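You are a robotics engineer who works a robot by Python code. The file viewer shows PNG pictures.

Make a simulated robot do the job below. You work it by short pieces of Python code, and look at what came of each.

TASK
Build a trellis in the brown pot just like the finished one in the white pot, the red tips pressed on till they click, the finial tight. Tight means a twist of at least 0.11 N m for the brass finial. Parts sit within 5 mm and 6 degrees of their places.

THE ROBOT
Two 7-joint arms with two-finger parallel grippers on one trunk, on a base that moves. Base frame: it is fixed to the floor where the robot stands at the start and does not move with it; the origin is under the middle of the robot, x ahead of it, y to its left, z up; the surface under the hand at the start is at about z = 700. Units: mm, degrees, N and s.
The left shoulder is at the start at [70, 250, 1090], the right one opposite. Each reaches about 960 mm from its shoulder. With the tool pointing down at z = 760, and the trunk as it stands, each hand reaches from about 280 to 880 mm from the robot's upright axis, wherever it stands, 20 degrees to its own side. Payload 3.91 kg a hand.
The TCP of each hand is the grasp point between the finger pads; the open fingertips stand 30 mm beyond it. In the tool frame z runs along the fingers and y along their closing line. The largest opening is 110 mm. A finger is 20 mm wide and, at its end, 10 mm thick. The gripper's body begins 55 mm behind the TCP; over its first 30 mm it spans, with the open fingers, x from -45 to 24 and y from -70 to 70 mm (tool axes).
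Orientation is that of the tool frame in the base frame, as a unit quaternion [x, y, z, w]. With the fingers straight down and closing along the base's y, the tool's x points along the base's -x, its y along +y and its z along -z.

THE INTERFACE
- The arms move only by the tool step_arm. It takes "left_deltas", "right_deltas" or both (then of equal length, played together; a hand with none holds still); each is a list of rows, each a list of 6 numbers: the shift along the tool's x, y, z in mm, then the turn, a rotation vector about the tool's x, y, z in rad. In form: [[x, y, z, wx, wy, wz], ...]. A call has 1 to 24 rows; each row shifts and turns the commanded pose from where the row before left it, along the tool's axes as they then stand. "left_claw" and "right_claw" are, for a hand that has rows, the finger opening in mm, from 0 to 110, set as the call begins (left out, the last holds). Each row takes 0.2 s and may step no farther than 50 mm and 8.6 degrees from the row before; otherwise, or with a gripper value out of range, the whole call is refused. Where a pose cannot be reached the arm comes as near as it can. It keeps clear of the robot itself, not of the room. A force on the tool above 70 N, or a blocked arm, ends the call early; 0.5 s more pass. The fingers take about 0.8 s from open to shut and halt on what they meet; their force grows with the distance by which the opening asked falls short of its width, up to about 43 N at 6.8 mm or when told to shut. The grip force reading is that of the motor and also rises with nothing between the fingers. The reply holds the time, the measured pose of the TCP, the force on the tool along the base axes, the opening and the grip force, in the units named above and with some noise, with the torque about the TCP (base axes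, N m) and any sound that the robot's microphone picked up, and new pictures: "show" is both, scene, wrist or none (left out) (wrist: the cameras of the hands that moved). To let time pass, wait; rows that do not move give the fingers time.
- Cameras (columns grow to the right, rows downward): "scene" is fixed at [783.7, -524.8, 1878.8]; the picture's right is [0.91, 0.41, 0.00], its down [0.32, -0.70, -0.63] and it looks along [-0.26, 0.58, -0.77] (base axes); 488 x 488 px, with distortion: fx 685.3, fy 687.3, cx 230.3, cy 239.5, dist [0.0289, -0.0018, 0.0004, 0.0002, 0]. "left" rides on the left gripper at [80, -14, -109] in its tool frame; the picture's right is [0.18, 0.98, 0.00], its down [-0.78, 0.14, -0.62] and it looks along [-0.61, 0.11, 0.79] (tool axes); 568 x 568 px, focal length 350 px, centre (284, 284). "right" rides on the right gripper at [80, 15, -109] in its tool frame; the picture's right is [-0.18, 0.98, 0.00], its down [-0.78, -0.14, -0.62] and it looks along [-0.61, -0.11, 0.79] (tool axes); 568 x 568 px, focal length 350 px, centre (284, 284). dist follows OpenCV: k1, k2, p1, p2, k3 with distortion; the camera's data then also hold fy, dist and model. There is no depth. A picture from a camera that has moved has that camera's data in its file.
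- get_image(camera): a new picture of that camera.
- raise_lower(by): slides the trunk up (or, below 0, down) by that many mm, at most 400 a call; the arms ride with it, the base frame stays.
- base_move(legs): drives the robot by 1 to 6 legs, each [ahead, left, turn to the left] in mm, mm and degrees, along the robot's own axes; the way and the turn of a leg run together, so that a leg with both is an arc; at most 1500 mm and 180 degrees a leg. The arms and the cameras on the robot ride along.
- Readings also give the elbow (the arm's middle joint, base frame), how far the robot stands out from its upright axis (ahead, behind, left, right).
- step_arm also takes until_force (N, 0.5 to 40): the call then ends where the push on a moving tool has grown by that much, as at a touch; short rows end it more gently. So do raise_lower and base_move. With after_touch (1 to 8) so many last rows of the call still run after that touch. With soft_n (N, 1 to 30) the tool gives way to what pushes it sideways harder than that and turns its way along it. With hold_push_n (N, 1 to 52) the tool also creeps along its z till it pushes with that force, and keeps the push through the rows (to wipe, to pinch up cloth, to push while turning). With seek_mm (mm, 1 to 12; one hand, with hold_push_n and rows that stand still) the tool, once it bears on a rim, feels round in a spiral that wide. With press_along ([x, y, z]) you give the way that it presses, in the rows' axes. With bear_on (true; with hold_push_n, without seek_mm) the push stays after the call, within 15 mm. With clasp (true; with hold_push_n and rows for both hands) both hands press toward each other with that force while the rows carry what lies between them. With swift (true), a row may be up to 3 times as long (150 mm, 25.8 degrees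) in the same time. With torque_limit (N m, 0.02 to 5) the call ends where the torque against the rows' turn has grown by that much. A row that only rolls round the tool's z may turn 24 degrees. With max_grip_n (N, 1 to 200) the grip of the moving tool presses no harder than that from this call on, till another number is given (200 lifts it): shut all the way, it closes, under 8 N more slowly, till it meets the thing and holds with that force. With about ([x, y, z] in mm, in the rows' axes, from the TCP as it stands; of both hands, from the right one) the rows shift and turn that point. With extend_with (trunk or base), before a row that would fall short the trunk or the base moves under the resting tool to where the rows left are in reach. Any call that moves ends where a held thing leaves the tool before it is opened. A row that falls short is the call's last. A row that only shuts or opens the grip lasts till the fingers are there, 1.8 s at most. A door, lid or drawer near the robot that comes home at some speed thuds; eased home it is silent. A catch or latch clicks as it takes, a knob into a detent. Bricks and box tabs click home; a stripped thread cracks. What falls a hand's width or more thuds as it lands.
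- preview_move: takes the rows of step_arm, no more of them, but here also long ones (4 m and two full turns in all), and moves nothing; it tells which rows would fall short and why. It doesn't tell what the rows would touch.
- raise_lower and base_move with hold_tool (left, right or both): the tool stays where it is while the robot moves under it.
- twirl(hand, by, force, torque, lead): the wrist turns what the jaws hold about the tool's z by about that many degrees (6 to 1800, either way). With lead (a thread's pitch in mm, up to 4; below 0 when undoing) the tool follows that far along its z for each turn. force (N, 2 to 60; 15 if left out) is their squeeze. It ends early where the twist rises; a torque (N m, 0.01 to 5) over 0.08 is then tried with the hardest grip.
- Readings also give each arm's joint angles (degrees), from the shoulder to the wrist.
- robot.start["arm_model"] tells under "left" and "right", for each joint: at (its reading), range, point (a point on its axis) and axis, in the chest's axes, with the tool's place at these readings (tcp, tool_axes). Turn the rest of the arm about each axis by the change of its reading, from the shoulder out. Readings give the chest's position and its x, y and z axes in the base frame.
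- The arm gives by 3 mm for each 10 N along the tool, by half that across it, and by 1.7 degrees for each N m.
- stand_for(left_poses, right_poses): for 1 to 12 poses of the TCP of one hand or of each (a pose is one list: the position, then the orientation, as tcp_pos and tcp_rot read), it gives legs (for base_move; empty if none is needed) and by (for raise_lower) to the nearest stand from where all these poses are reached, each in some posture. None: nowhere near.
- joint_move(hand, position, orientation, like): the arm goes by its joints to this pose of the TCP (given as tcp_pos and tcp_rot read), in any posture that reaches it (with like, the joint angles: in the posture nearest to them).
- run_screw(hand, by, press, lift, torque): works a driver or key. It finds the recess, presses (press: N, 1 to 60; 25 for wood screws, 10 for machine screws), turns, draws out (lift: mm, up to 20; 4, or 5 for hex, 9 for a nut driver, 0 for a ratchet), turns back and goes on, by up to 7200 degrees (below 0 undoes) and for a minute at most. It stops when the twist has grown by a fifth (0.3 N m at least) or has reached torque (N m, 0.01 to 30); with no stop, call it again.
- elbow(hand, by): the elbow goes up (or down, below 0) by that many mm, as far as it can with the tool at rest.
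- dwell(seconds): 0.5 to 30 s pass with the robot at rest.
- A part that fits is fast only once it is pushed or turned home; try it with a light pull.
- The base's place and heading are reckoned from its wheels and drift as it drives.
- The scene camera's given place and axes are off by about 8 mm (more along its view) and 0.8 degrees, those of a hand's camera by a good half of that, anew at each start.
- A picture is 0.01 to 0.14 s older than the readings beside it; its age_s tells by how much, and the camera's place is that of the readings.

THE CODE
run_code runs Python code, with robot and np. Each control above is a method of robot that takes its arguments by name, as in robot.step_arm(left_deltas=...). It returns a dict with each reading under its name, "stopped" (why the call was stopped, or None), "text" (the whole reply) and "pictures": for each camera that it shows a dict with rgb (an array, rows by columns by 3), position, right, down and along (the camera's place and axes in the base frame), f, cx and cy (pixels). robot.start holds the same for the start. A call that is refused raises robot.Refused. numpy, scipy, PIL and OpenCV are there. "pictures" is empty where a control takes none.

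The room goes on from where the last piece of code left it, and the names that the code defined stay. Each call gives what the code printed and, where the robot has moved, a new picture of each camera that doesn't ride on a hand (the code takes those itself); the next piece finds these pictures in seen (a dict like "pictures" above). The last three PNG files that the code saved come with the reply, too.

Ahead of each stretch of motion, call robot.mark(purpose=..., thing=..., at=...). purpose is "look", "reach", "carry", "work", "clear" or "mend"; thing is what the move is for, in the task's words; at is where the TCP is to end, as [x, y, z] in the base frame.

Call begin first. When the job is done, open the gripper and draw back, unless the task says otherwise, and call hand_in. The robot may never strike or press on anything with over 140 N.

Request:
begin()

```text
The code runs in /workdir/runs/start0.
t: 0.0
left_tcp_pos: [483.2, 536.2, 1116.8]
left_tcp_rot: [-0.001, 1.0, 0.0, 0.0]
left_contact_force: [-0.4, 0.3, 0.2]
left_wrist_torque: [0.01, 0.01, 0.01]
left_grip_width: 110.1
left_grasp_force: 0.1
left_joint angles: [122.7, 77.2, -95.3, 96.3, 100.6, -115.4, 21.3]
left_elbow: [161.6, 635.4, 1146.3]
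right_tcp_pos: [346.7, 35.1, 1038.4]
right_tcp_rot: [-0.001, 1.0, -0.001, -0.001]
right_contact_force: [-0.3, -0.6, 0.0]
right_wrist_torque: [0.01, 0.01, -0.01]
right_grip_width: 110.0
right_grasp_force: 0.0
right_joint angles: [89.7, 8.2, -66.1, 120.8, -77.7, 110.5, -65.3]
right_elbow: [470.6, -286.3, 1095.9]
trunk travel left (down, up): [-525.0, 415.0]
robot x, y, heading: [2.6, -0.3, -0.0]
stands out: [542.0, 290.0, 705.0, 368.0]
chest position: [3.1, 2.0, 1089.3]
chest axes: [[1.0, 0.0, -0.0033], [0.0, 1.0, -0.002], [0.0033, 0.002, 1.0]]
at 0 s; pictures: scene
```

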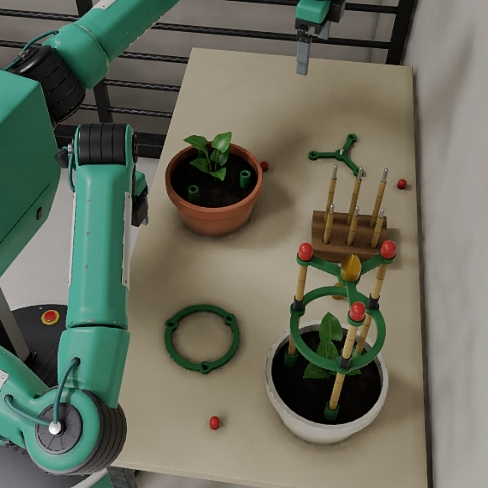

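```python
from PIL import Image
import cv2, json
print(robot.start.keys())
print(robot.start['arm_model'])
def save(p,name,scale=2,crop=None):
    im=Image.fromarray(p['rgb'])
    if crop: im=im.crop(crop)
    im=im.resize((int(im.width*scale),int(im.height*scale)),Image.LANCZOS)
    im.save(name)
P={}
for c in ['scene','left','right']:
    r=robot.get_image(camera=c)
    print(r.keys())
    p=r['pictures'][c]
    P[c+'0']=p
    print({k:v for k,v in p.items() if k!='rgb'})
    save(p,c+'.png',2)
```

```text
dict_keys(['stopped', 'text', 't', 'left_tcp_pos', 'left_tcp_rot', 'left_contact_force', 'left_wrist_torque', 'left_grip_width', 'left_grasp_force', 'left_joint angles', 'left_elbow', 'right_tcp_pos', 'right_tcp_rot', 'right_contact_force', 'right_wrist_torque', 'right_grip_width', 'right_grasp_force', 'right_joint angles', 'right_elbow', 'trunk travel left (down, up)', 'robot x, y, heading', 'stands out', 'chest position', 'chest axes', 'pictures', 'arm_model'])
{'left': {'at': [122.7, 77.16, -95.31, 96.35, 100.59, -115.38, 21.26], 'range': [[-66.0, 170.0], [-23.0, 147.0], [-147.0, 147.0], [2.0, 144.0], [-164.0, 164.0], [-115.0, 115.0], [-172.0, 172.0]], 'point': [[66.4, 172.2, 0.9], [66.4, 247.8, 1.0], [88.8, 364.8, 15.7], [158.4, 633.3, 59.0], [263.4, 613.3, 113.7], [474.6, 530.7, 222.6], [475.0, 530.9, 167.6]], 'axis': [[0.0, -1.0, -0.002], [-0.543, -0.0017, 0.8397], [-0.1866, -0.9748, -0.1226], [0.4649, 0.0223, -0.8851], [-0.8396, 0.3285, -0.4327], [-0.3617, -0.9323, -0.0059], [-0.0063, -0.0039, 1.0]], 'slides': [False, False, False, False, False, False, False], 'tcp': [475.8, 531.4, 32.6], 'tool_axes': [[-1.0, -0.0009, -0.0063], [-0.001, 1.0, 0.0039], [0.0063, 0.0039, -1.0]]}, 'right': {'at': [89.66, 8.17, -66.11, 120.77, -77.7, 110.53, -65.25], 'range': [[-66.0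, 170.0], [-23.0, 147.0], [-147.0, 147.0], [2.0, 144.0], [-164.0, 164.0], [-115.0, 115.0], [-172.0, 172.0]], 'point': [[66.4, -176.6, 0.2], [66.4, -252.2, 0.1], [185.2, -269.2, -0.3], [465.0, -290.9, 7.0], [436.7, -183.5, 52.7], [337.6, 30.3, 140.9], [337.9, 30.4, 85.9]], 'axis': [[0.0, -1.0, -0.002], [-0.0027, 0.002, -1.0], [0.9898, -0.1421, -0.0029], [-0.0551, -0.4028, 0.9136], [-0.3939, 0.8496, 0.3508], [-0.9082, -0.4185, -0.0061], [0.0054, 0.0027, -1.0]], 'slides': [False, False, False, False, False, False, False], 'tcp': [338.7, 30.8, -49.1], 'tool_axes': [[-1.0, 0.0001, -0.0054], [0.0001, 1.0, 0.0027], [0.0054, 0.0027, -1.0]]}}
dict_keys(['stopped', 'text', 'taken', 'pictures'])
{'position': array([ 783.7, -524.8, 1878.8]), 'right': array([0.912 , 0.4101, 0.    ]), 'down': array([ 0.3169, -0.7047, -0.6348]), 'along': array([-0.2603,  0.5789, -0.7727]), 'f': 685.3, 'cx': 230.3, 'cy': 239.5, 'fy': 687.3, 'dist': array([ 0.0289, -0.0018,  0.0004,  0.0002,  0.    ]), 'model': 'radial', 'age_s': 0.078}
dict_keys(['stopped', 'text', 'taken', 'pictures'])
{'position': array([ 401. ,  521.2, 1224.4]), 'right': array([-0.179 ,  0.9838,  0.0013]), 'down': array([0.7758, 0.1403, 0.6152]), 'along': array([ 0.6051,  0.1111, -0.7884]), 'f': 350.5, 'cx': 284.0, 'cy': 284.0, 'age_s': 0.09}
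dict_keys(['stopped', 'text', 'taken', 'pictures'])
{'position': array([ 263.6,   49.7, 1147.9]), 'right': array([ 1.783e-01,  9.840e-01, -4.000e-04]), 'down': array([ 0.776 , -0.1403,  0.6149]), 'along': array([ 0.605 , -0.1099, -0.7886]), 'f': 350.5, 'cx': 284.0, 'cy': 284.0, 'age_s': 0.103}
at 0 s; pictures: scene.png, left.png, right.png
```

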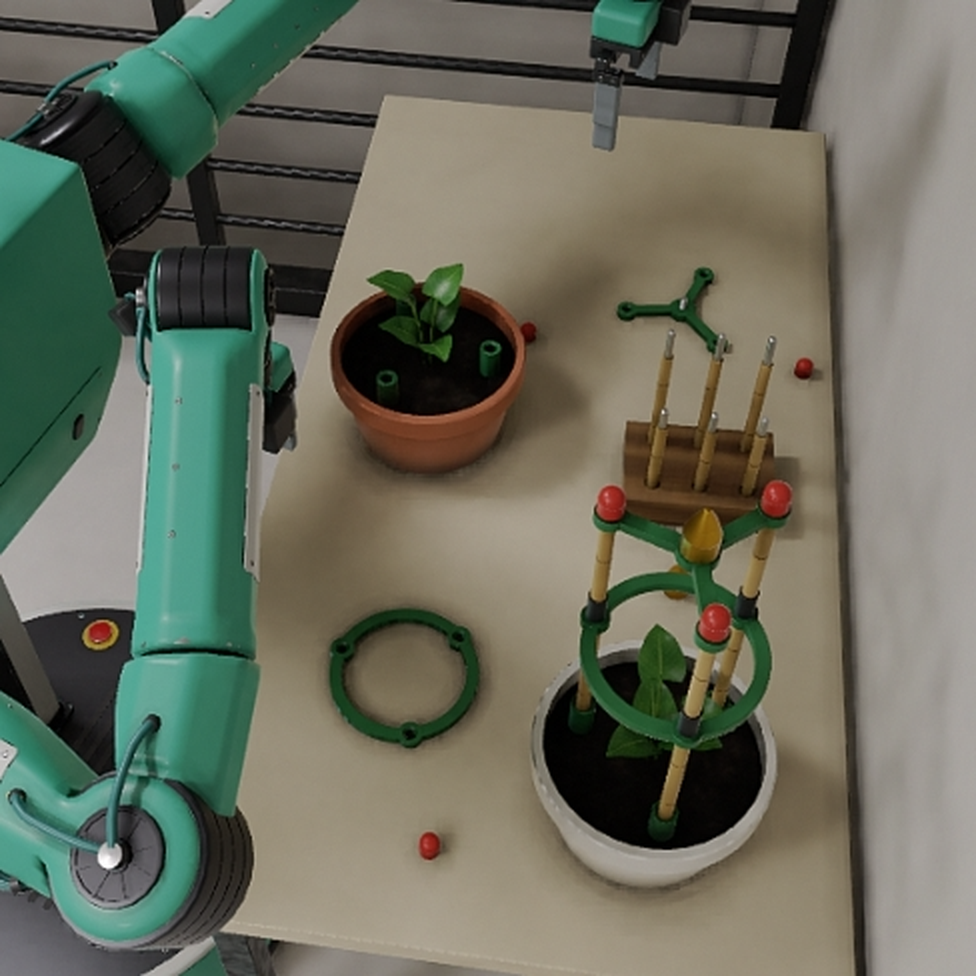

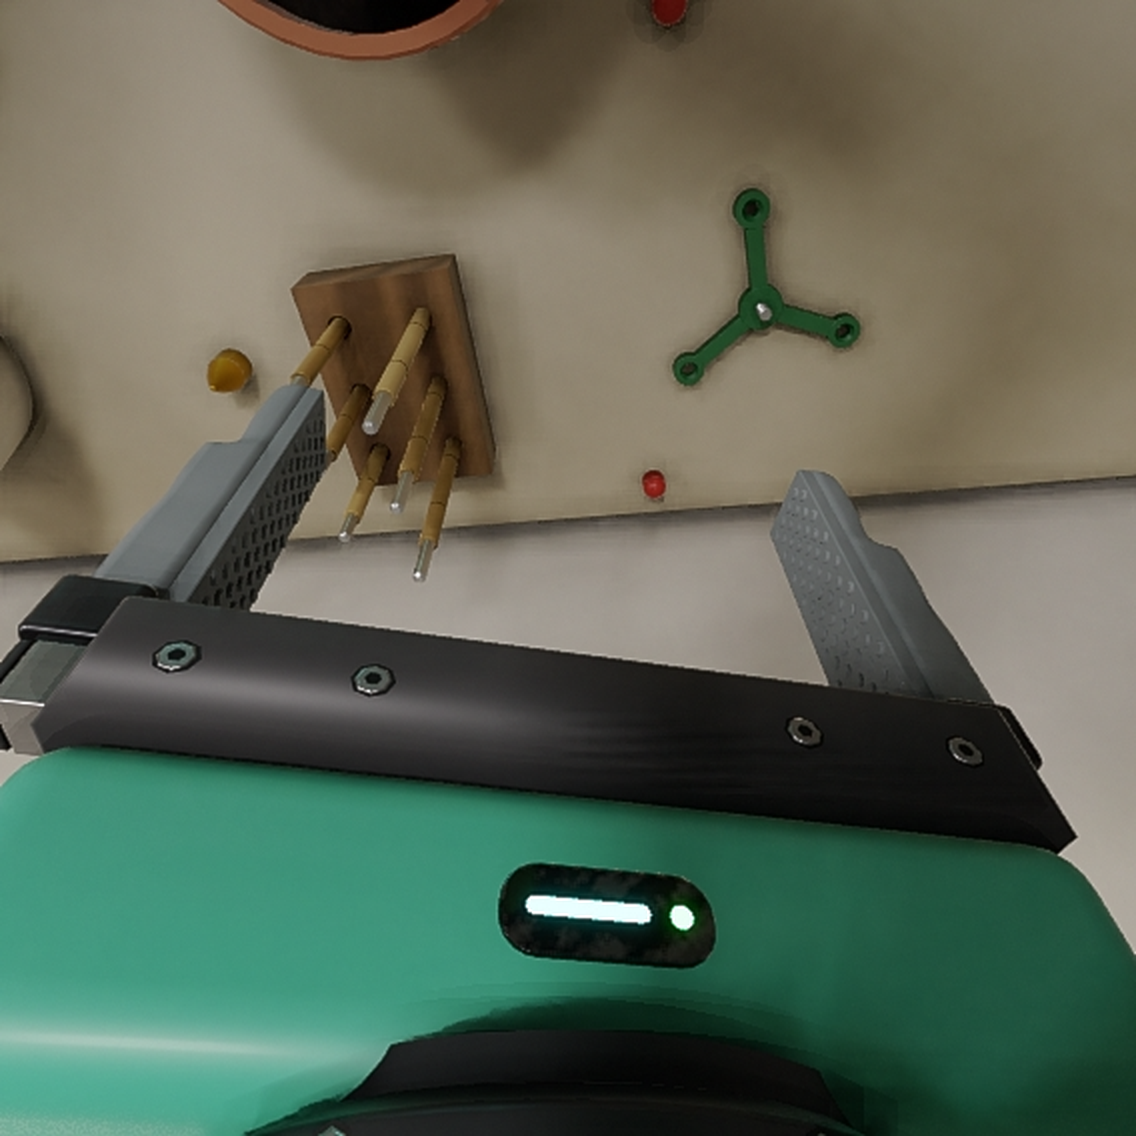

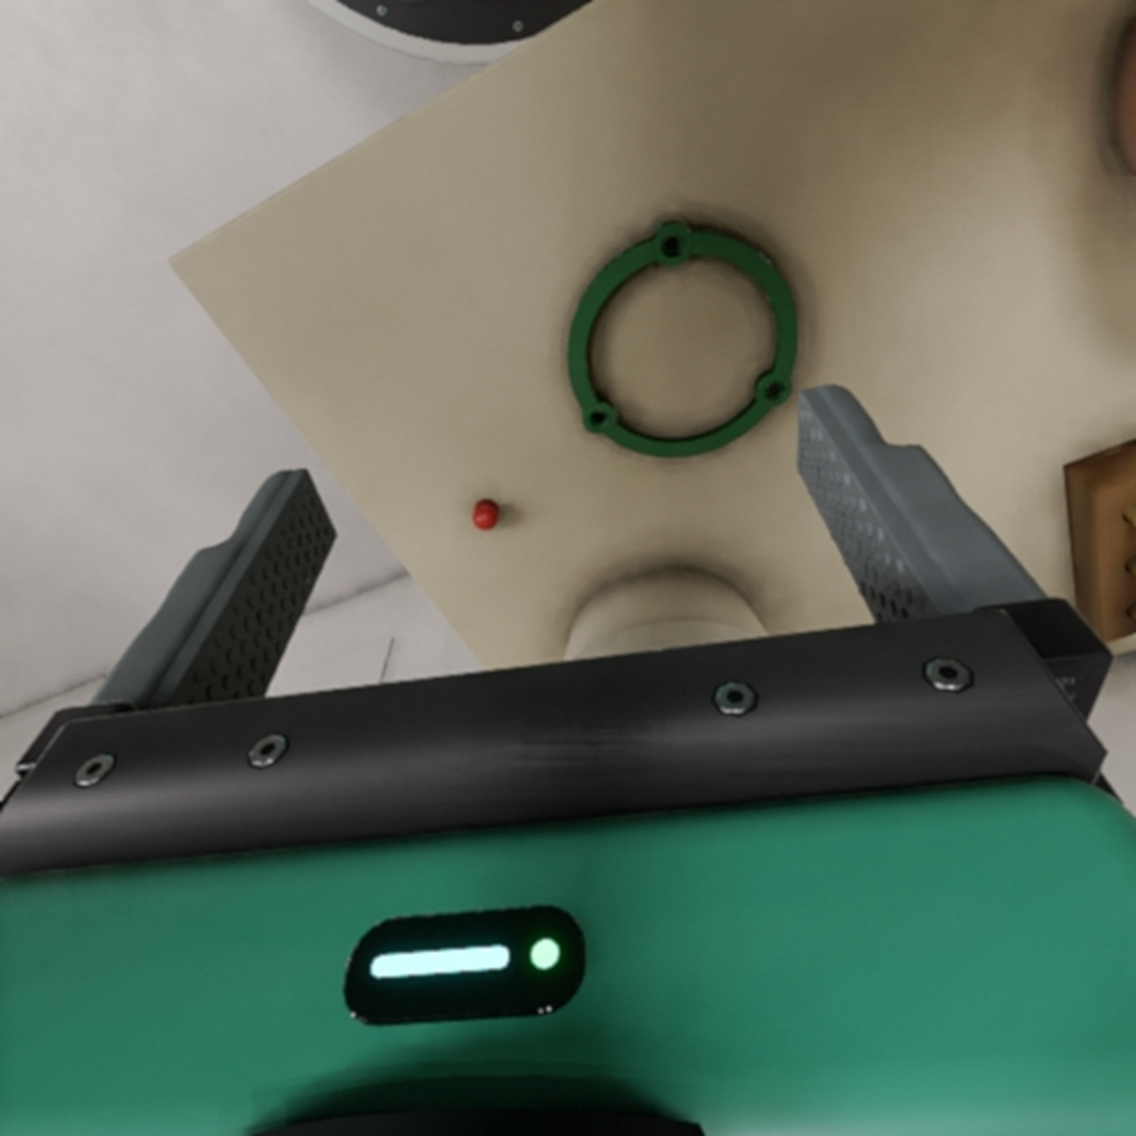

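```python
def avg(c,n=8):
    ps=[robot.get_image(camera=c)['pictures'][c] for i in range(n)]
    p=dict(ps[-1]); p['rgb']=np.clip(np.mean([q['rgb'].astype(float) for q in ps],0)+.5,0,255).astype(np.uint8)
    return p
for c in ['scene','left','right']:
    P[c+'0']=avg(c)
p=P['scene0']
save(p,'a.png',5,(255,230,405,450))
save(p,'b.png',6,(295,120,420,280))
save(p,'c.png',7,(155,120,285,245))
```

```text
at 0 s; pictures: a.png, b.png, c.png
```

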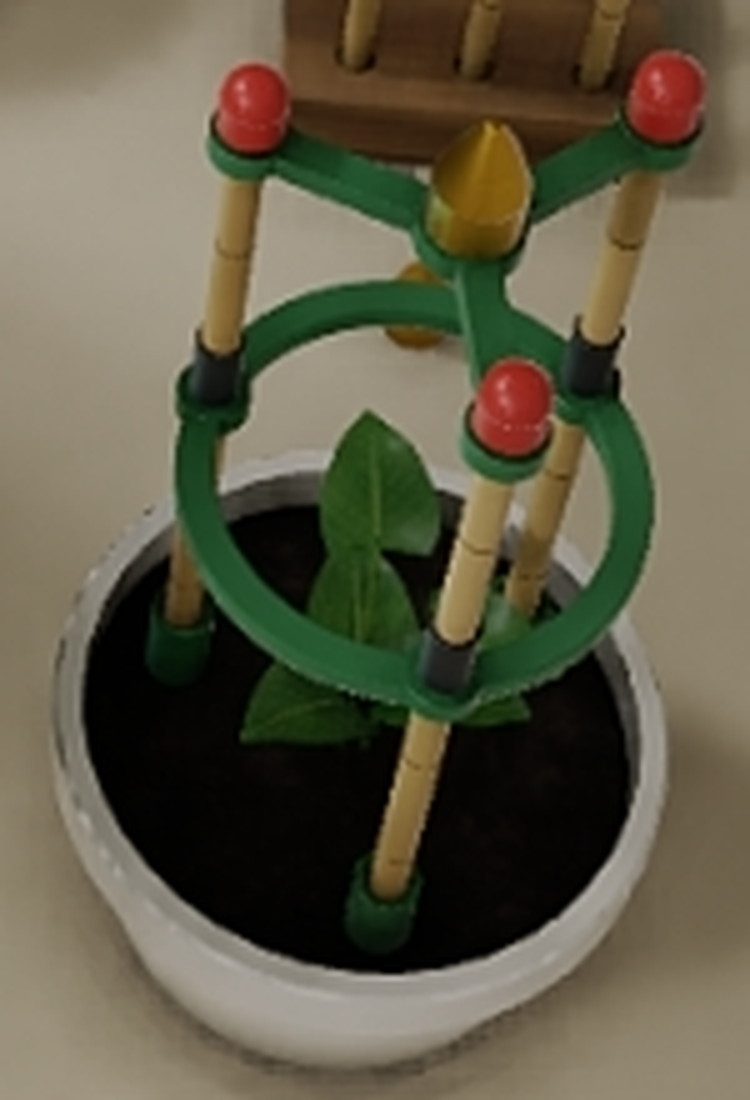

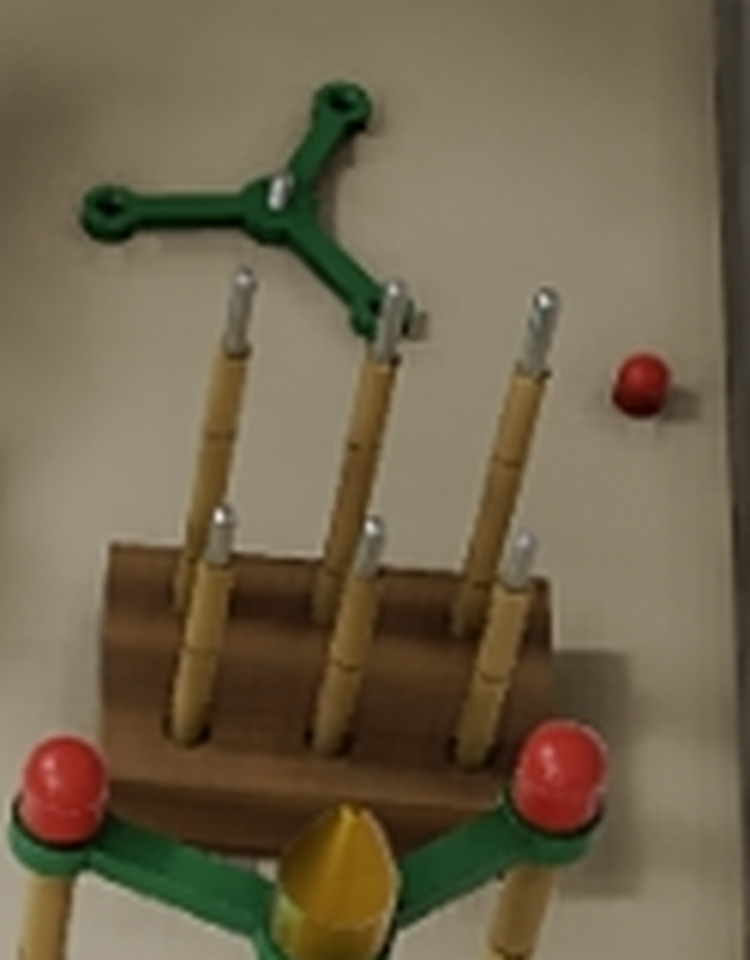

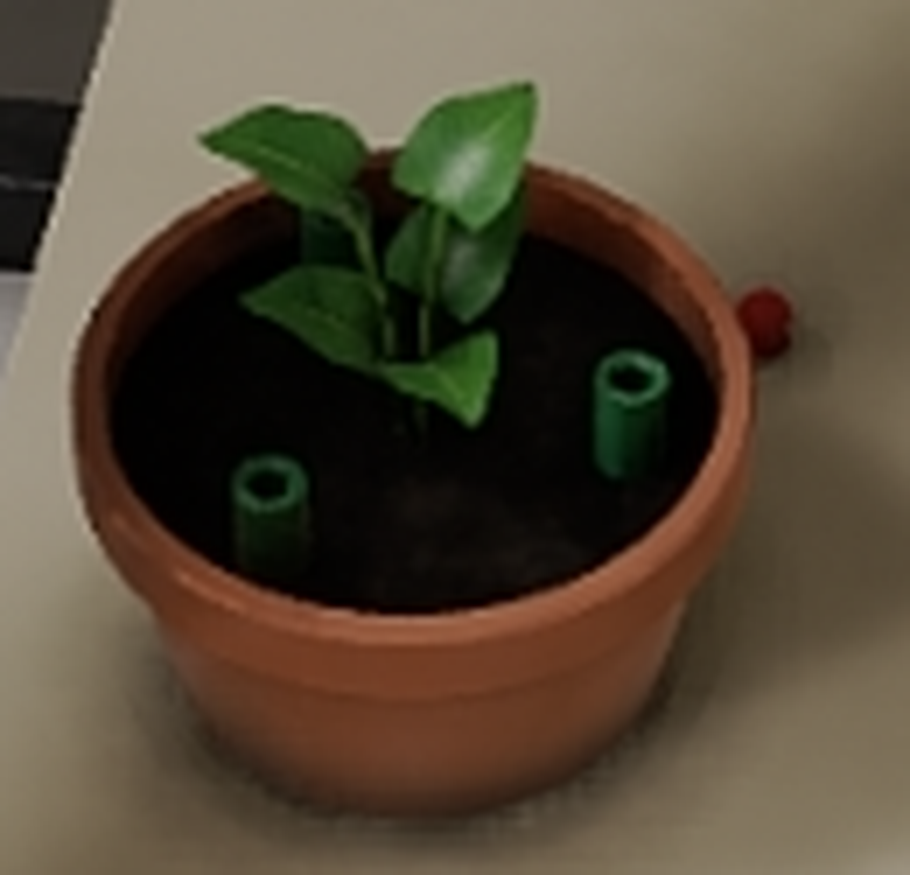

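```python
from scipy.spatial.transform import Rotation as Rot
from PIL import ImageDraw
def ray(p,u,v):
    fy=p.get('fy',p['f'])
    x=(u-p['cx'])/p['f']; y=(v-p['cy'])/fy
    if 'dist' in p and p['dist'] is not None:
        K=np.array([[p['f'],0,p['cx']],[0,fy,p['cy']],[0,0,1]])
        x,y=cv2.undistortPoints(np.array([[[u,v]]],float),K,np.array(p['dist']))[0,0]
    d=x*np.array(p['right'])+y*np.array(p['down'])+np.array(p['along'])
    return np.array(p['position'],float),d/np.linalg.norm(d)
def proj(p,X):
    X=np.atleast_2d(np.array(X,float))-p['position']
    c=np.stack([X@p['right'],X@p['down'],X@p['along']],1)
    fy=p.get('fy',p['f'])
    K=np.array([[p['f'],0,p['cx']],[0,fy,p['cy']],[0,0,1]])
    d=np.array(p['dist']) if 'dist' in p else np.zeros(5)
    o=cv2.projectPoints(c,np.zeros(3),np.zeros(3),K,d)[0][:,0]
    return o[0] if len(o)==1 else o
def onz(p,u,v,z):
    o,d=ray(p,u,v); return o+d*(z-o[2])/d[2]
def tri(*obs):
    A=np.zeros((3,3));b=np.zeros(3);R=[]
    for p,u,v in obs:
        o,d=ray(p,u,v);M=np.eye(3)-np.outer(d,d);A+=M;b+=M@o;R.append((o,M))
    X=np.linalg.solve(A,b)
    return X.round(1),[round(float(np.linalg.norm(M@(X-o))),1) for o,M in R]
def zoom(p,name,box,scale=None,pts=None,gain=1.0,step=None):
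    x0,y0,x1,y1=[int(b) for b in box]
    if scale is None: scale=max(1,int(1000/max(x1-x0,y1-y0)))
    a=p['rgb']
    if gain!=1: a=(255*(a/255.)**(1/gain)).astype(np.uint8)
    im=Image.fromarray(a).crop((x0,y0,x1,y1)).resize(((x1-x0)*scale,(y1-y0)*scale),Image.BICUBIC)
    d=ImageDraw.Draw(im)
    step=step or (10 if x1-x0<=220 else 20 if x1-x0<=400 else 50)
    for x in range((x0//step+1)*step,x1,step):
        X=(x-x0+.5)*scale; d.line([X,0,X,8],fill=(255,255,0)); d.text((X-8,10),str(x),fill=(255,255,0))
        for y in range((y0//step+1)*step,y1,step):
            Y=(y-y0+.5)*scale; d.point([(X,Y),(X+1,Y),(X,Y+1),(X+1,Y+1)],fill=(0,255,255))
    for y in range((y0//step+1)*step,y1,step):
        Y=(y-y0+.5)*scale; d.line([0,Y,8,Y],fill=(255,255,0)); d.text((10,Y-5),str(y),fill=(255,255,0))
    if pts is not None:
        for q in np.atleast_2d(pts):
            X=(q[0]-x0+.5)*scale;Y=(q[1]-y0+.5)*scale
            d.ellipse([X-1.5,Y-1.5,X+1.5,Y+1.5],fill=(255,0,255))
    im.save(name)
zoom(P['left0'],'a.png',(90,110,270,300),6,gain=1.3)
zoom(P['left0'],'b.png',(300,80,450,260),6,gain=1.3)
zoom(P['right0'],'c.png',(220,100,420,280),5,gain=1.3)
```

```text
at 0 s; pictures: a.png, b.png, c.png
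```

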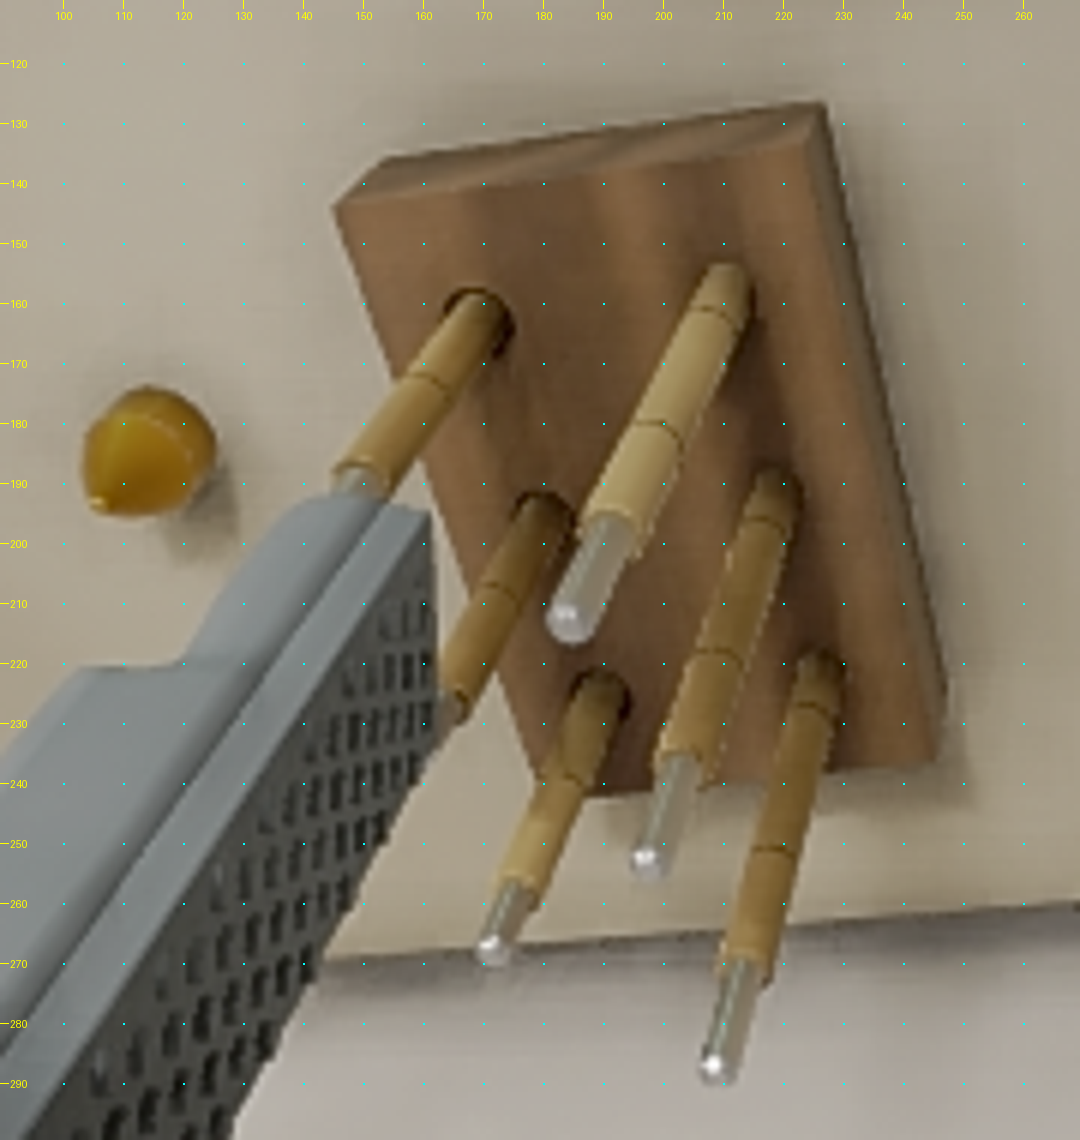

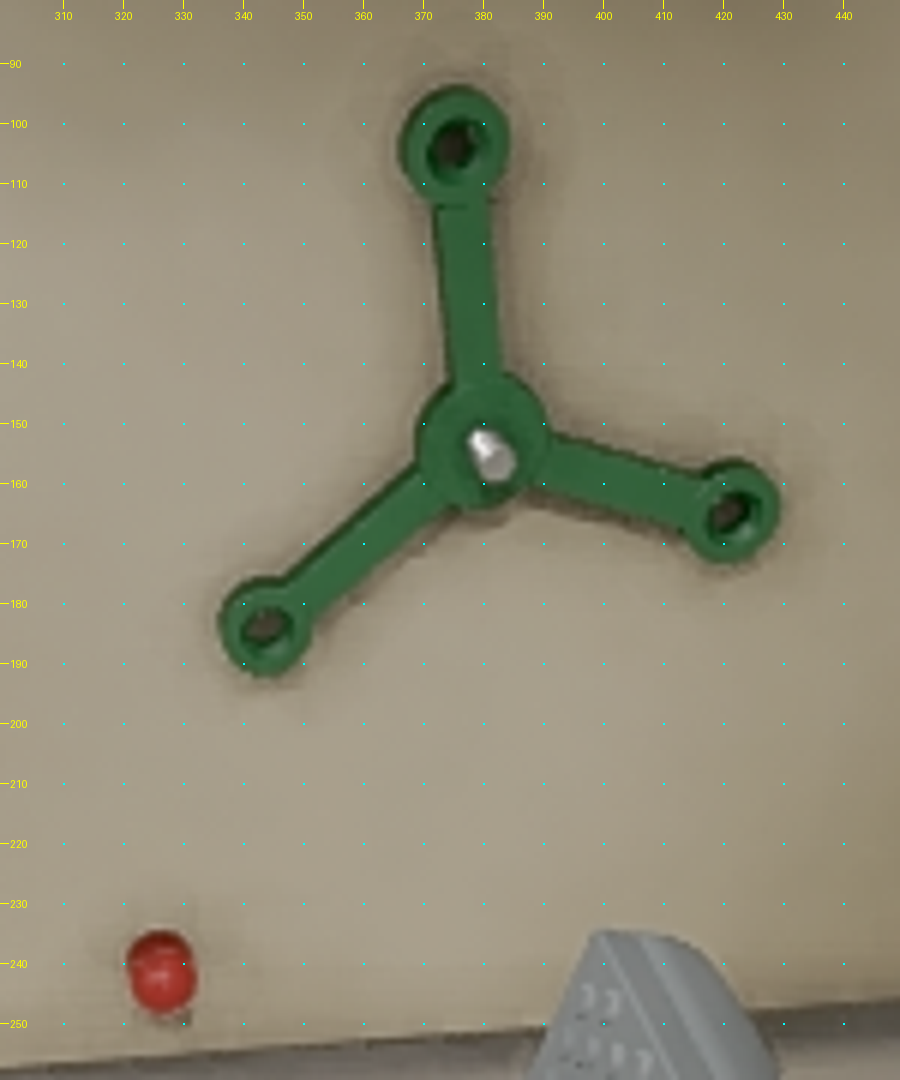

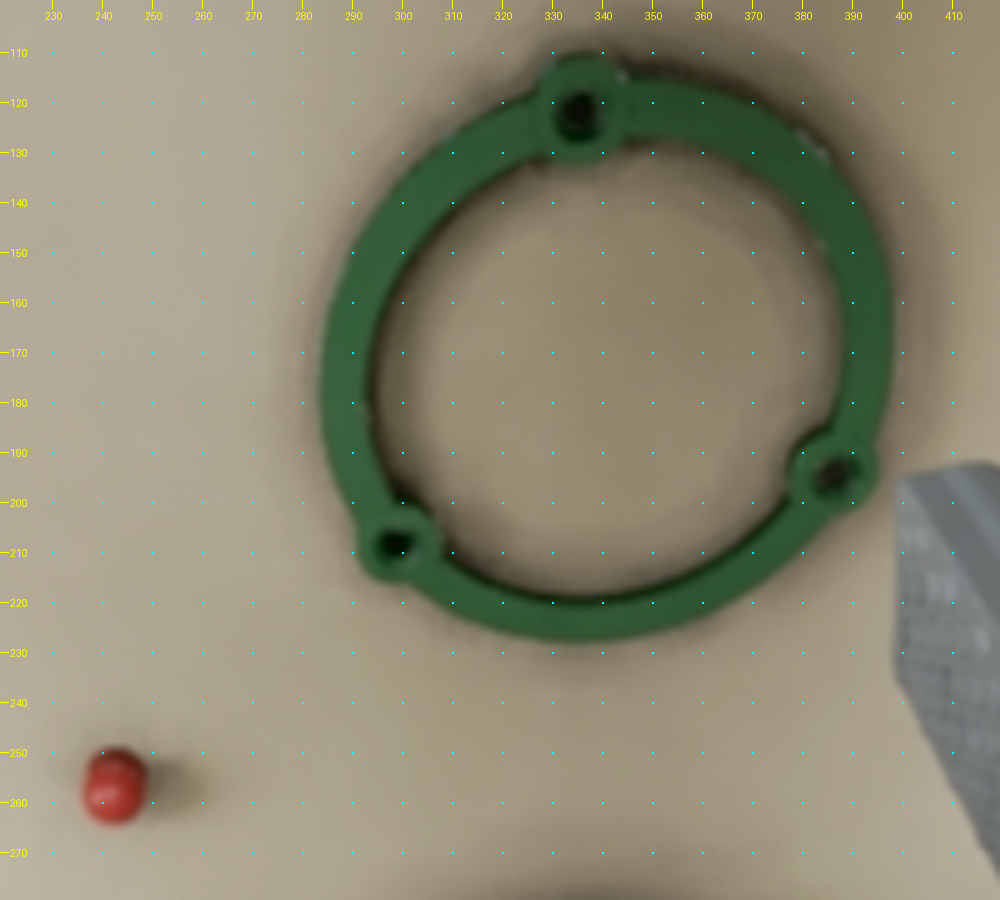

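```python
zoom(P['scene0'],'a.png',(300,125,415,270),8,gain=1.3)
zoom(P['scene0'],'b.png',(155,290,260,440),7,gain=1.3)
zoom(P['scene0'],'c.png',(160,120,280,245),8,gain=1.6)
```

```text
at 0 s; pictures: a.png, b.png, c.png
```

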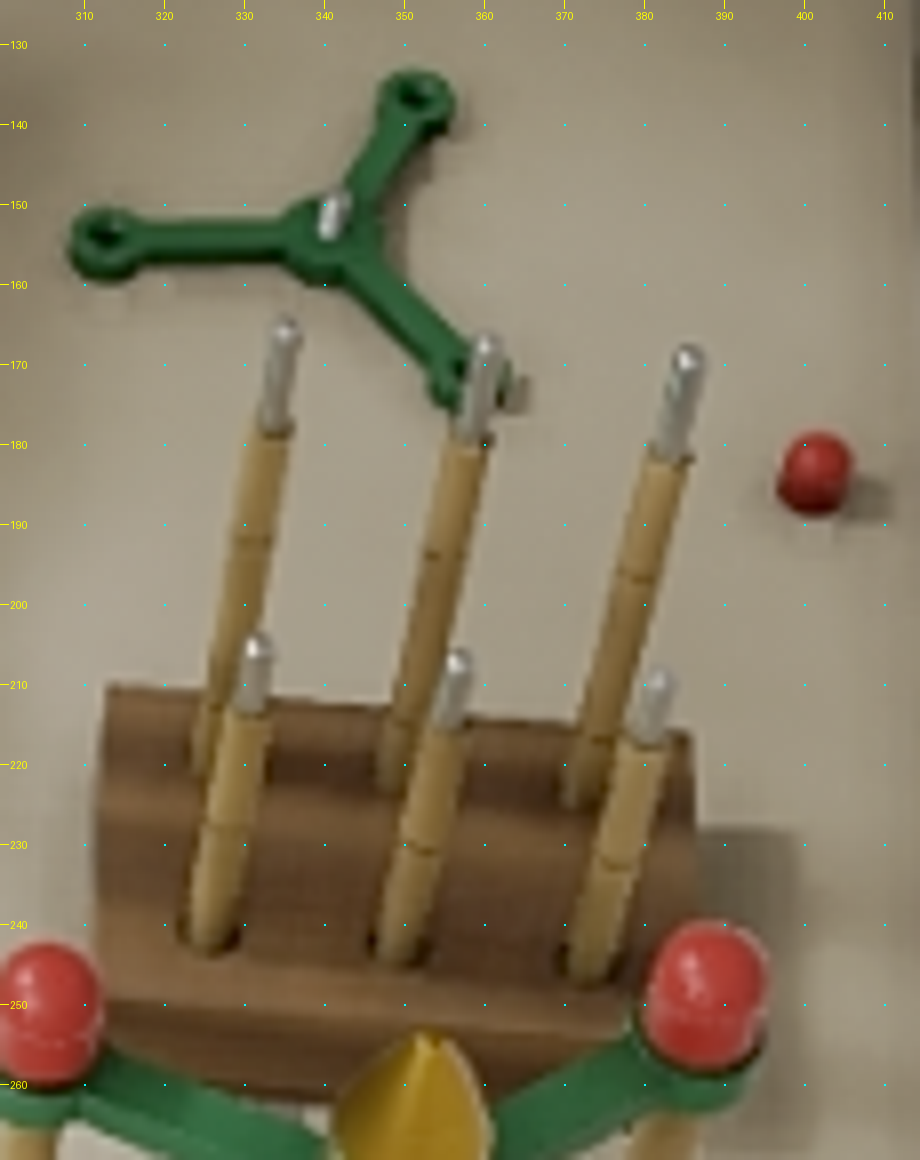

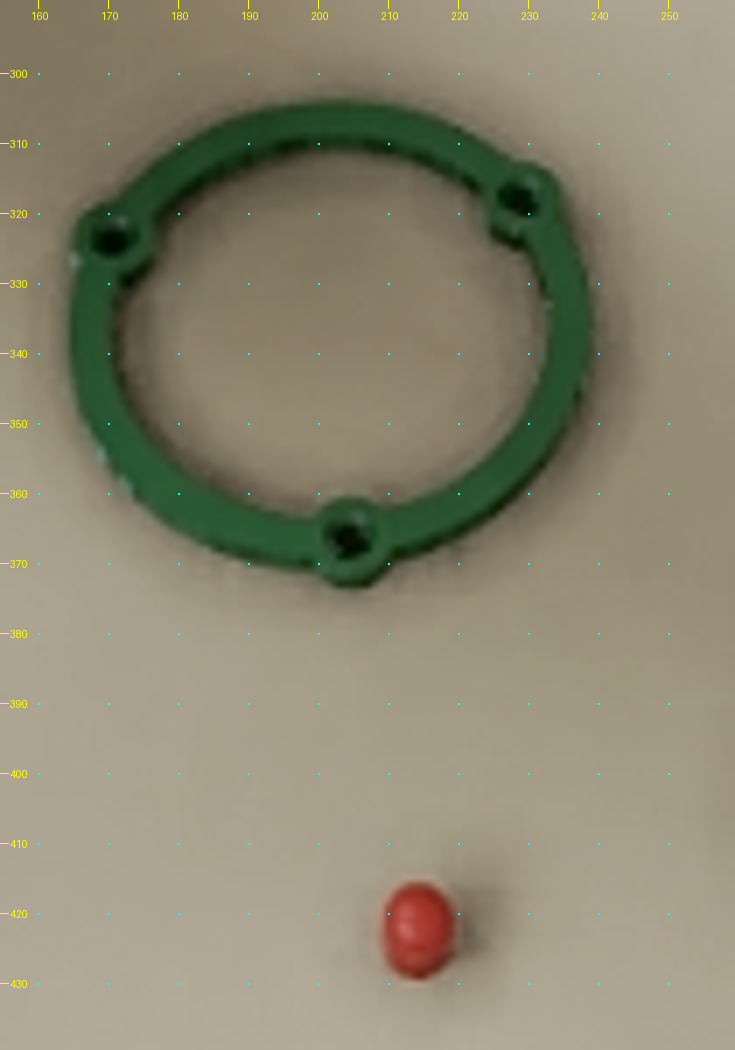

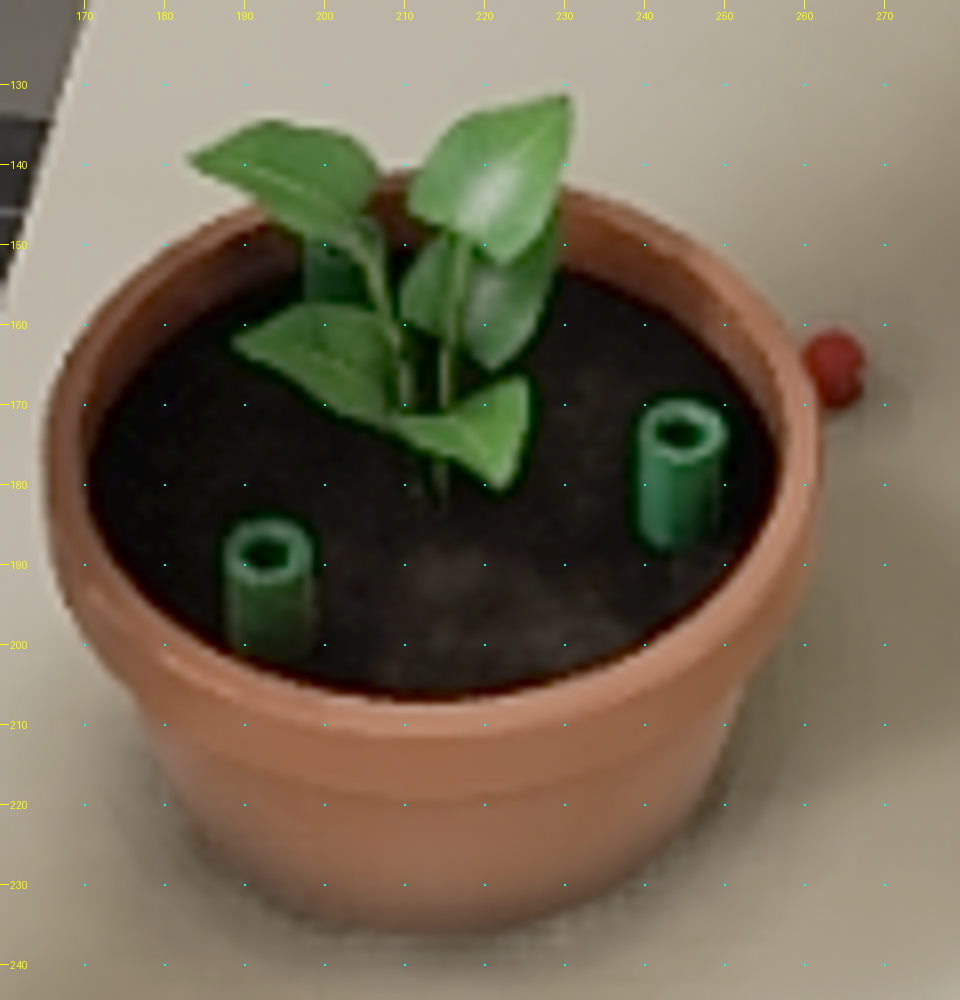

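```python
zoom(P['scene0'],'a.png',(280,232,405,350),8,gain=1.3)
zoom(P['scene0'],'b.png',(260,320,395,450),8,gain=1.6)
zoom(P['left0'],'c.png',(90,0,400,60),4,gain=1.3)
```

```text
at 0 s; pictures: a.png, b.png, c.png
```

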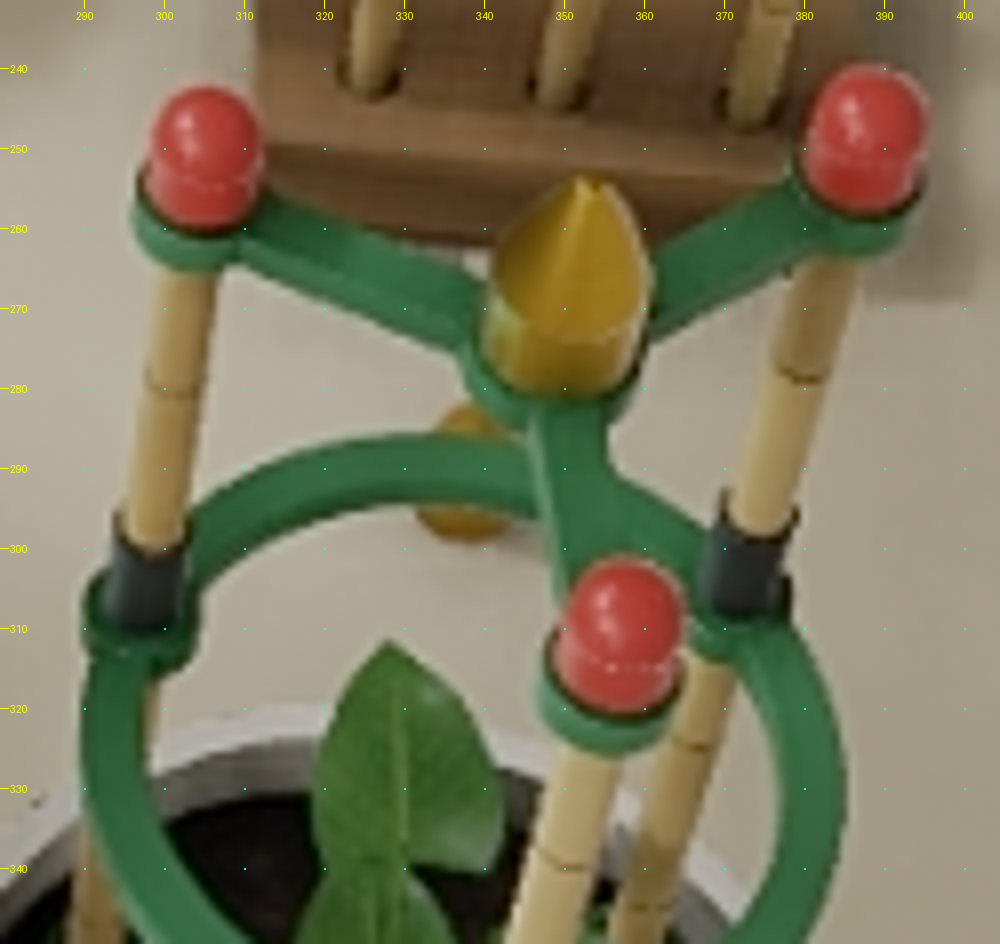

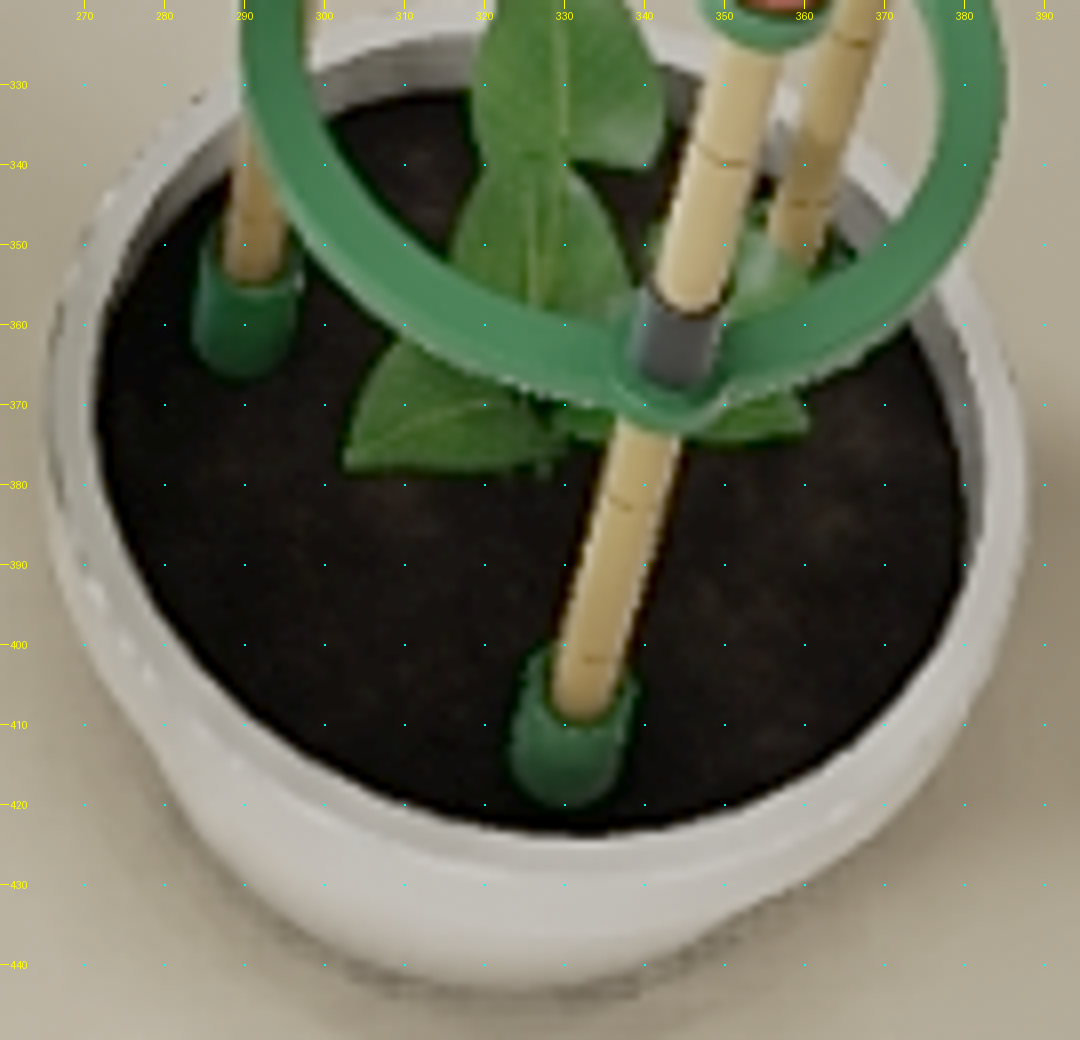

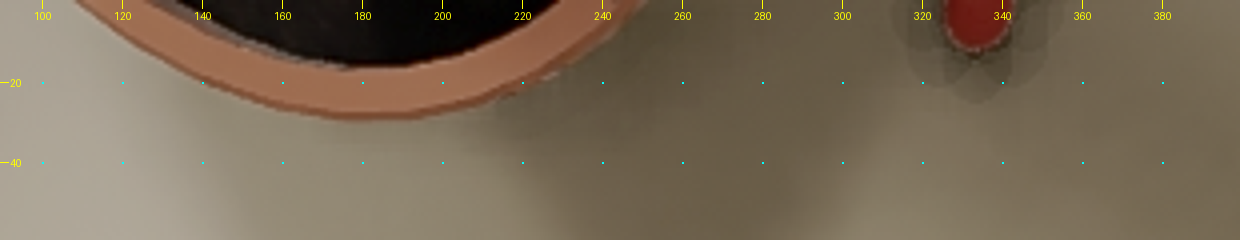

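```python
S,L,R=P['scene0'],P['left0'],P['right0']
ob={
'spA':((S,312.7,153.8),(L,375.2,104.2)),
'spB':((S,351.3,136.5),(L,421.3,164.8)),
'spStud':((S,341.3,149.5),(L,382,156.3)),
'tip3':((S,401.5,183.5),(L,326.3,241.3)),
'L1':((S,335,166),(L,184.5,212.8)),
'L2':((S,360.3,168),(L,197.5,252.8)),
'L3':((S,385.5,169.3),(L,208.8,287.2)),
'S3':((S,382,209.8),(L,171.7,267.7)),
'L1sh':((S,333.3,178),(L,191,198)),
'L3sh':((S,383.2,181.3),(L,213.8,272)),
'hS1':((S,325.5,240.5),(L,169.3,163.5)),
'hS3':((S,373,244.5),(L,189.3,226)),
'rackc1':((S,312.8,210),(L,224,133)),
'rackc2':((S,385.5,216),(L,245,236.5)),
'ringA':((S,170.5,323.5),(R,335,123)),
'ringB':((S,228.5,317.7),(R,386.3,194.5)),
'ringC':((S,204.2,366),(R,299,208.5)),
'tip1':((S,214.2,422.3),(R,242.3,256.7)),
'fin':((S,338,291),(L,114.5,184)),
}
for k,o in ob.items(): print(k,*tri(*o))
print('corner',onz(R,84.5,130.5,700))
for n,uv in dict(sa=(192.9,188.5),sb=(244.7,173.3),sc=(202.3,146.5)).items():
    print(n,[onz(S,*uv,z).round(1) for z in (800,820,840)])
print('tip2',onz(S,263.6,165.5,712),onz(L,334,4,712))
for uv in [(192.5,48),(412,66),(428,488),(108,462)]: print(onz(S,*uv,700).round())
```

```text
spA [471.4 650.7 740.1] [0.0, 0.0]
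spB [535.1 740.8 742.2] [3.5, 3.5]
spStud [530.1 679.2 751.1] [2.0, 2.0]
tip3 [686.7 646.9 729. ] [5.4, 5.4]
L1 [571.  454.9 914.5] [1.0, 1.0]
L2 [617.4 469.3 913.7] [2.6, 2.6]
L3 [663.4 484.1 914. ] [4.1, 4.1]
S3 [682.8 428.7 860.7] [2.9, 2.9]
L1sh [571.2 454.5 881.1] [1.4, 1.4]
L3sh [665.  484.4 881.2] [3.4, 3.4]
hS1 [589.1 399.2 752.2] [0.7, 0.7]
hS3 [682.4 428.1 752.1] [2.9, 2.9]
rackc1 [535.8 468.7 753.9] [0.2, 0.2]
rackc2 [684.3 513.5 754.7] [3.2, 3.2]
ringA [373.9  91.1 726.9] [3.7, 3.7]
ringB [472.3 150.  724. ] [5.2, 5.2]
ringC [473.2  35.8 720.8] [4.5, 4.5]
tip1 [536.8 -57.6 717.5] [5.4, 5.4]
fin [649.8 309.5 718.2] [2.1, 2.1]
corner [ 332.91013534 -208.00283186  700.        ]
sa [array([287.7, 380.4, 800. ]), array([296.9, 363.6, 820. ]), array([306.1, 346.8, 840. ])]
sb [array([371.8, 468.8, 800. ]), array([379.5, 450.4, 820. ]), array([387.1, 432. , 840. ])]
sc [array([249. , 507.9, 800. ]), array([258.9, 488.7, 820. ]), array([268.8, 469.6, 840. ])]
tip2 [369.38693994 592.80092169 712.        ] [384.90748841 577.00282272 712.        ]
[ -5. 963. 700.]
[ 593. 1138.  700.]
[919.  -3. 700.]
[ 397. -188.  700.]
at 0 s; pictures: none, as the robot has not moved
```

```python
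from scipy.optimize import least_squares
# model trellis: fit centre, yaw, heights for radius 66
def mres(x):
    cx,cy,a,z0,z1,z2,z3=x; r=[]
    pts=[np.array([cx+66*np.cos(a+k*2*np.pi/3),cy+66*np.sin(a+k*2*np.pi/3)]) for k in range(3)]
    o=[(0,z0,332.5,406),(2,z0,291.5,352),(0,z1,343.7,365),(1,z1,372.5,305.5),(2,z1,297.5,307.5),(0,z2,356.3,316),(1,z2,387,253.5),(2,z2,304.7,256),(0,z3,357.7,308.5),(1,z3,388.3,246.5),(2,z3,305.7,249)]
    for k,z,u,v in o: r+=list(proj(S,[*pts[k],z])-[u,v])
    return r
s=least_squares(mres,[700,130,-1,830,960,1070,1090]);print(s.x.round(1),np.abs(s.fun).max())
def Rq(q): return Rot.from_quat(q).as_matrix()
st=robot.start
T0=np.array(st['left_tcp_pos']);R0=Rq(st['left_tcp_rot'])
print(R0.T@(L['position']-T0), R0.T@L['right'],R0.T@L['down'],R0.T@L['along'])
pts=[T0+R0@np.array([x,y,z]) for x in(-10,10) for y in(-55,55) for z in (30,0,-20)]
print(proj(L,pts).round(1))
zoom(L,'a.png',(40,180,200,320),6,pts=proj(L,pts),gain=1.4)
zoom(L,'b.png',(360,220,520,370),6,pts=proj(L,pts),gain=1.4)
print(st['text'])
```

```text
[ 7.0340e+02  4.5200e+01 -1.1000e+00  8.7230e+02  1.0048e+03  1.1323e+03
  1.1481e+03] 0.6125154085124223
[  82.22983557  -14.83557016 -107.6       ] [ 0.17703204  0.98415603 -0.0013    ] [-0.77607905  0.13874812 -0.6152    ] [-0.60532099  0.10988958  0.7884    ]
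[[161.2 243.1]
 [139.9 283.5]
 [121.2 319.2]
 [390.4 277.1]
 [407.5 319.6]
 [422.2 356.4]
 [159.5 203. ]
 [135.9 239.6]
 [114.4 273. ]
 [406.2 242.6]
 [427.6 282.8]
 [446.4 318.5]]
t: 0.0
left_tcp_pos: [483.2, 536.2, 1116.8]
left_tcp_rot: [-0.001, 1.0, 0.0, 0.0]
left_contact_force: [-0.4, 0.3, 0.2]
left_wrist_torque: [0.01, 0.01, 0.01]
left_grip_width: 110.1
left_grasp_force: 0.1
left_joint angles: [122.7, 77.2, -95.3, 96.3, 100.6, -115.4, 21.3]
left_elbow: [161.6, 635.4, 1146.3]
right_tcp_pos: [346.7, 35.1, 1038.4]
right_tcp_rot: [-0.001, 1.0, -0.001, -0.001]
right_contact_force: [-0.3, -0.6, 0.0]
right_wrist_torque: [0.01, 0.01, -0.01]
right_grip_width: 110.0
right_grasp_force: 0.0
right_joint angles: [89.7, 8.2, -66.1, 120.8, -77.7, 110.5, -65.3]
right_elbow: [470.6, -286.3, 1095.9]
trunk travel left (down, up): [-525.0, 415.0]
robot x, y, heading: [2.6, -0.3, -0.0]
stands out: [542.0, 290.0, 705.0, 368.0]
chest position: [3.1, 2.0, 1089.3]
chest axes: [[1.0, 0.0, -0.0033], [0.0, 1.0, -0.002], [0.0033, 0.002, 1.0]]
at 0 s; pictures: a.png, b.png
```

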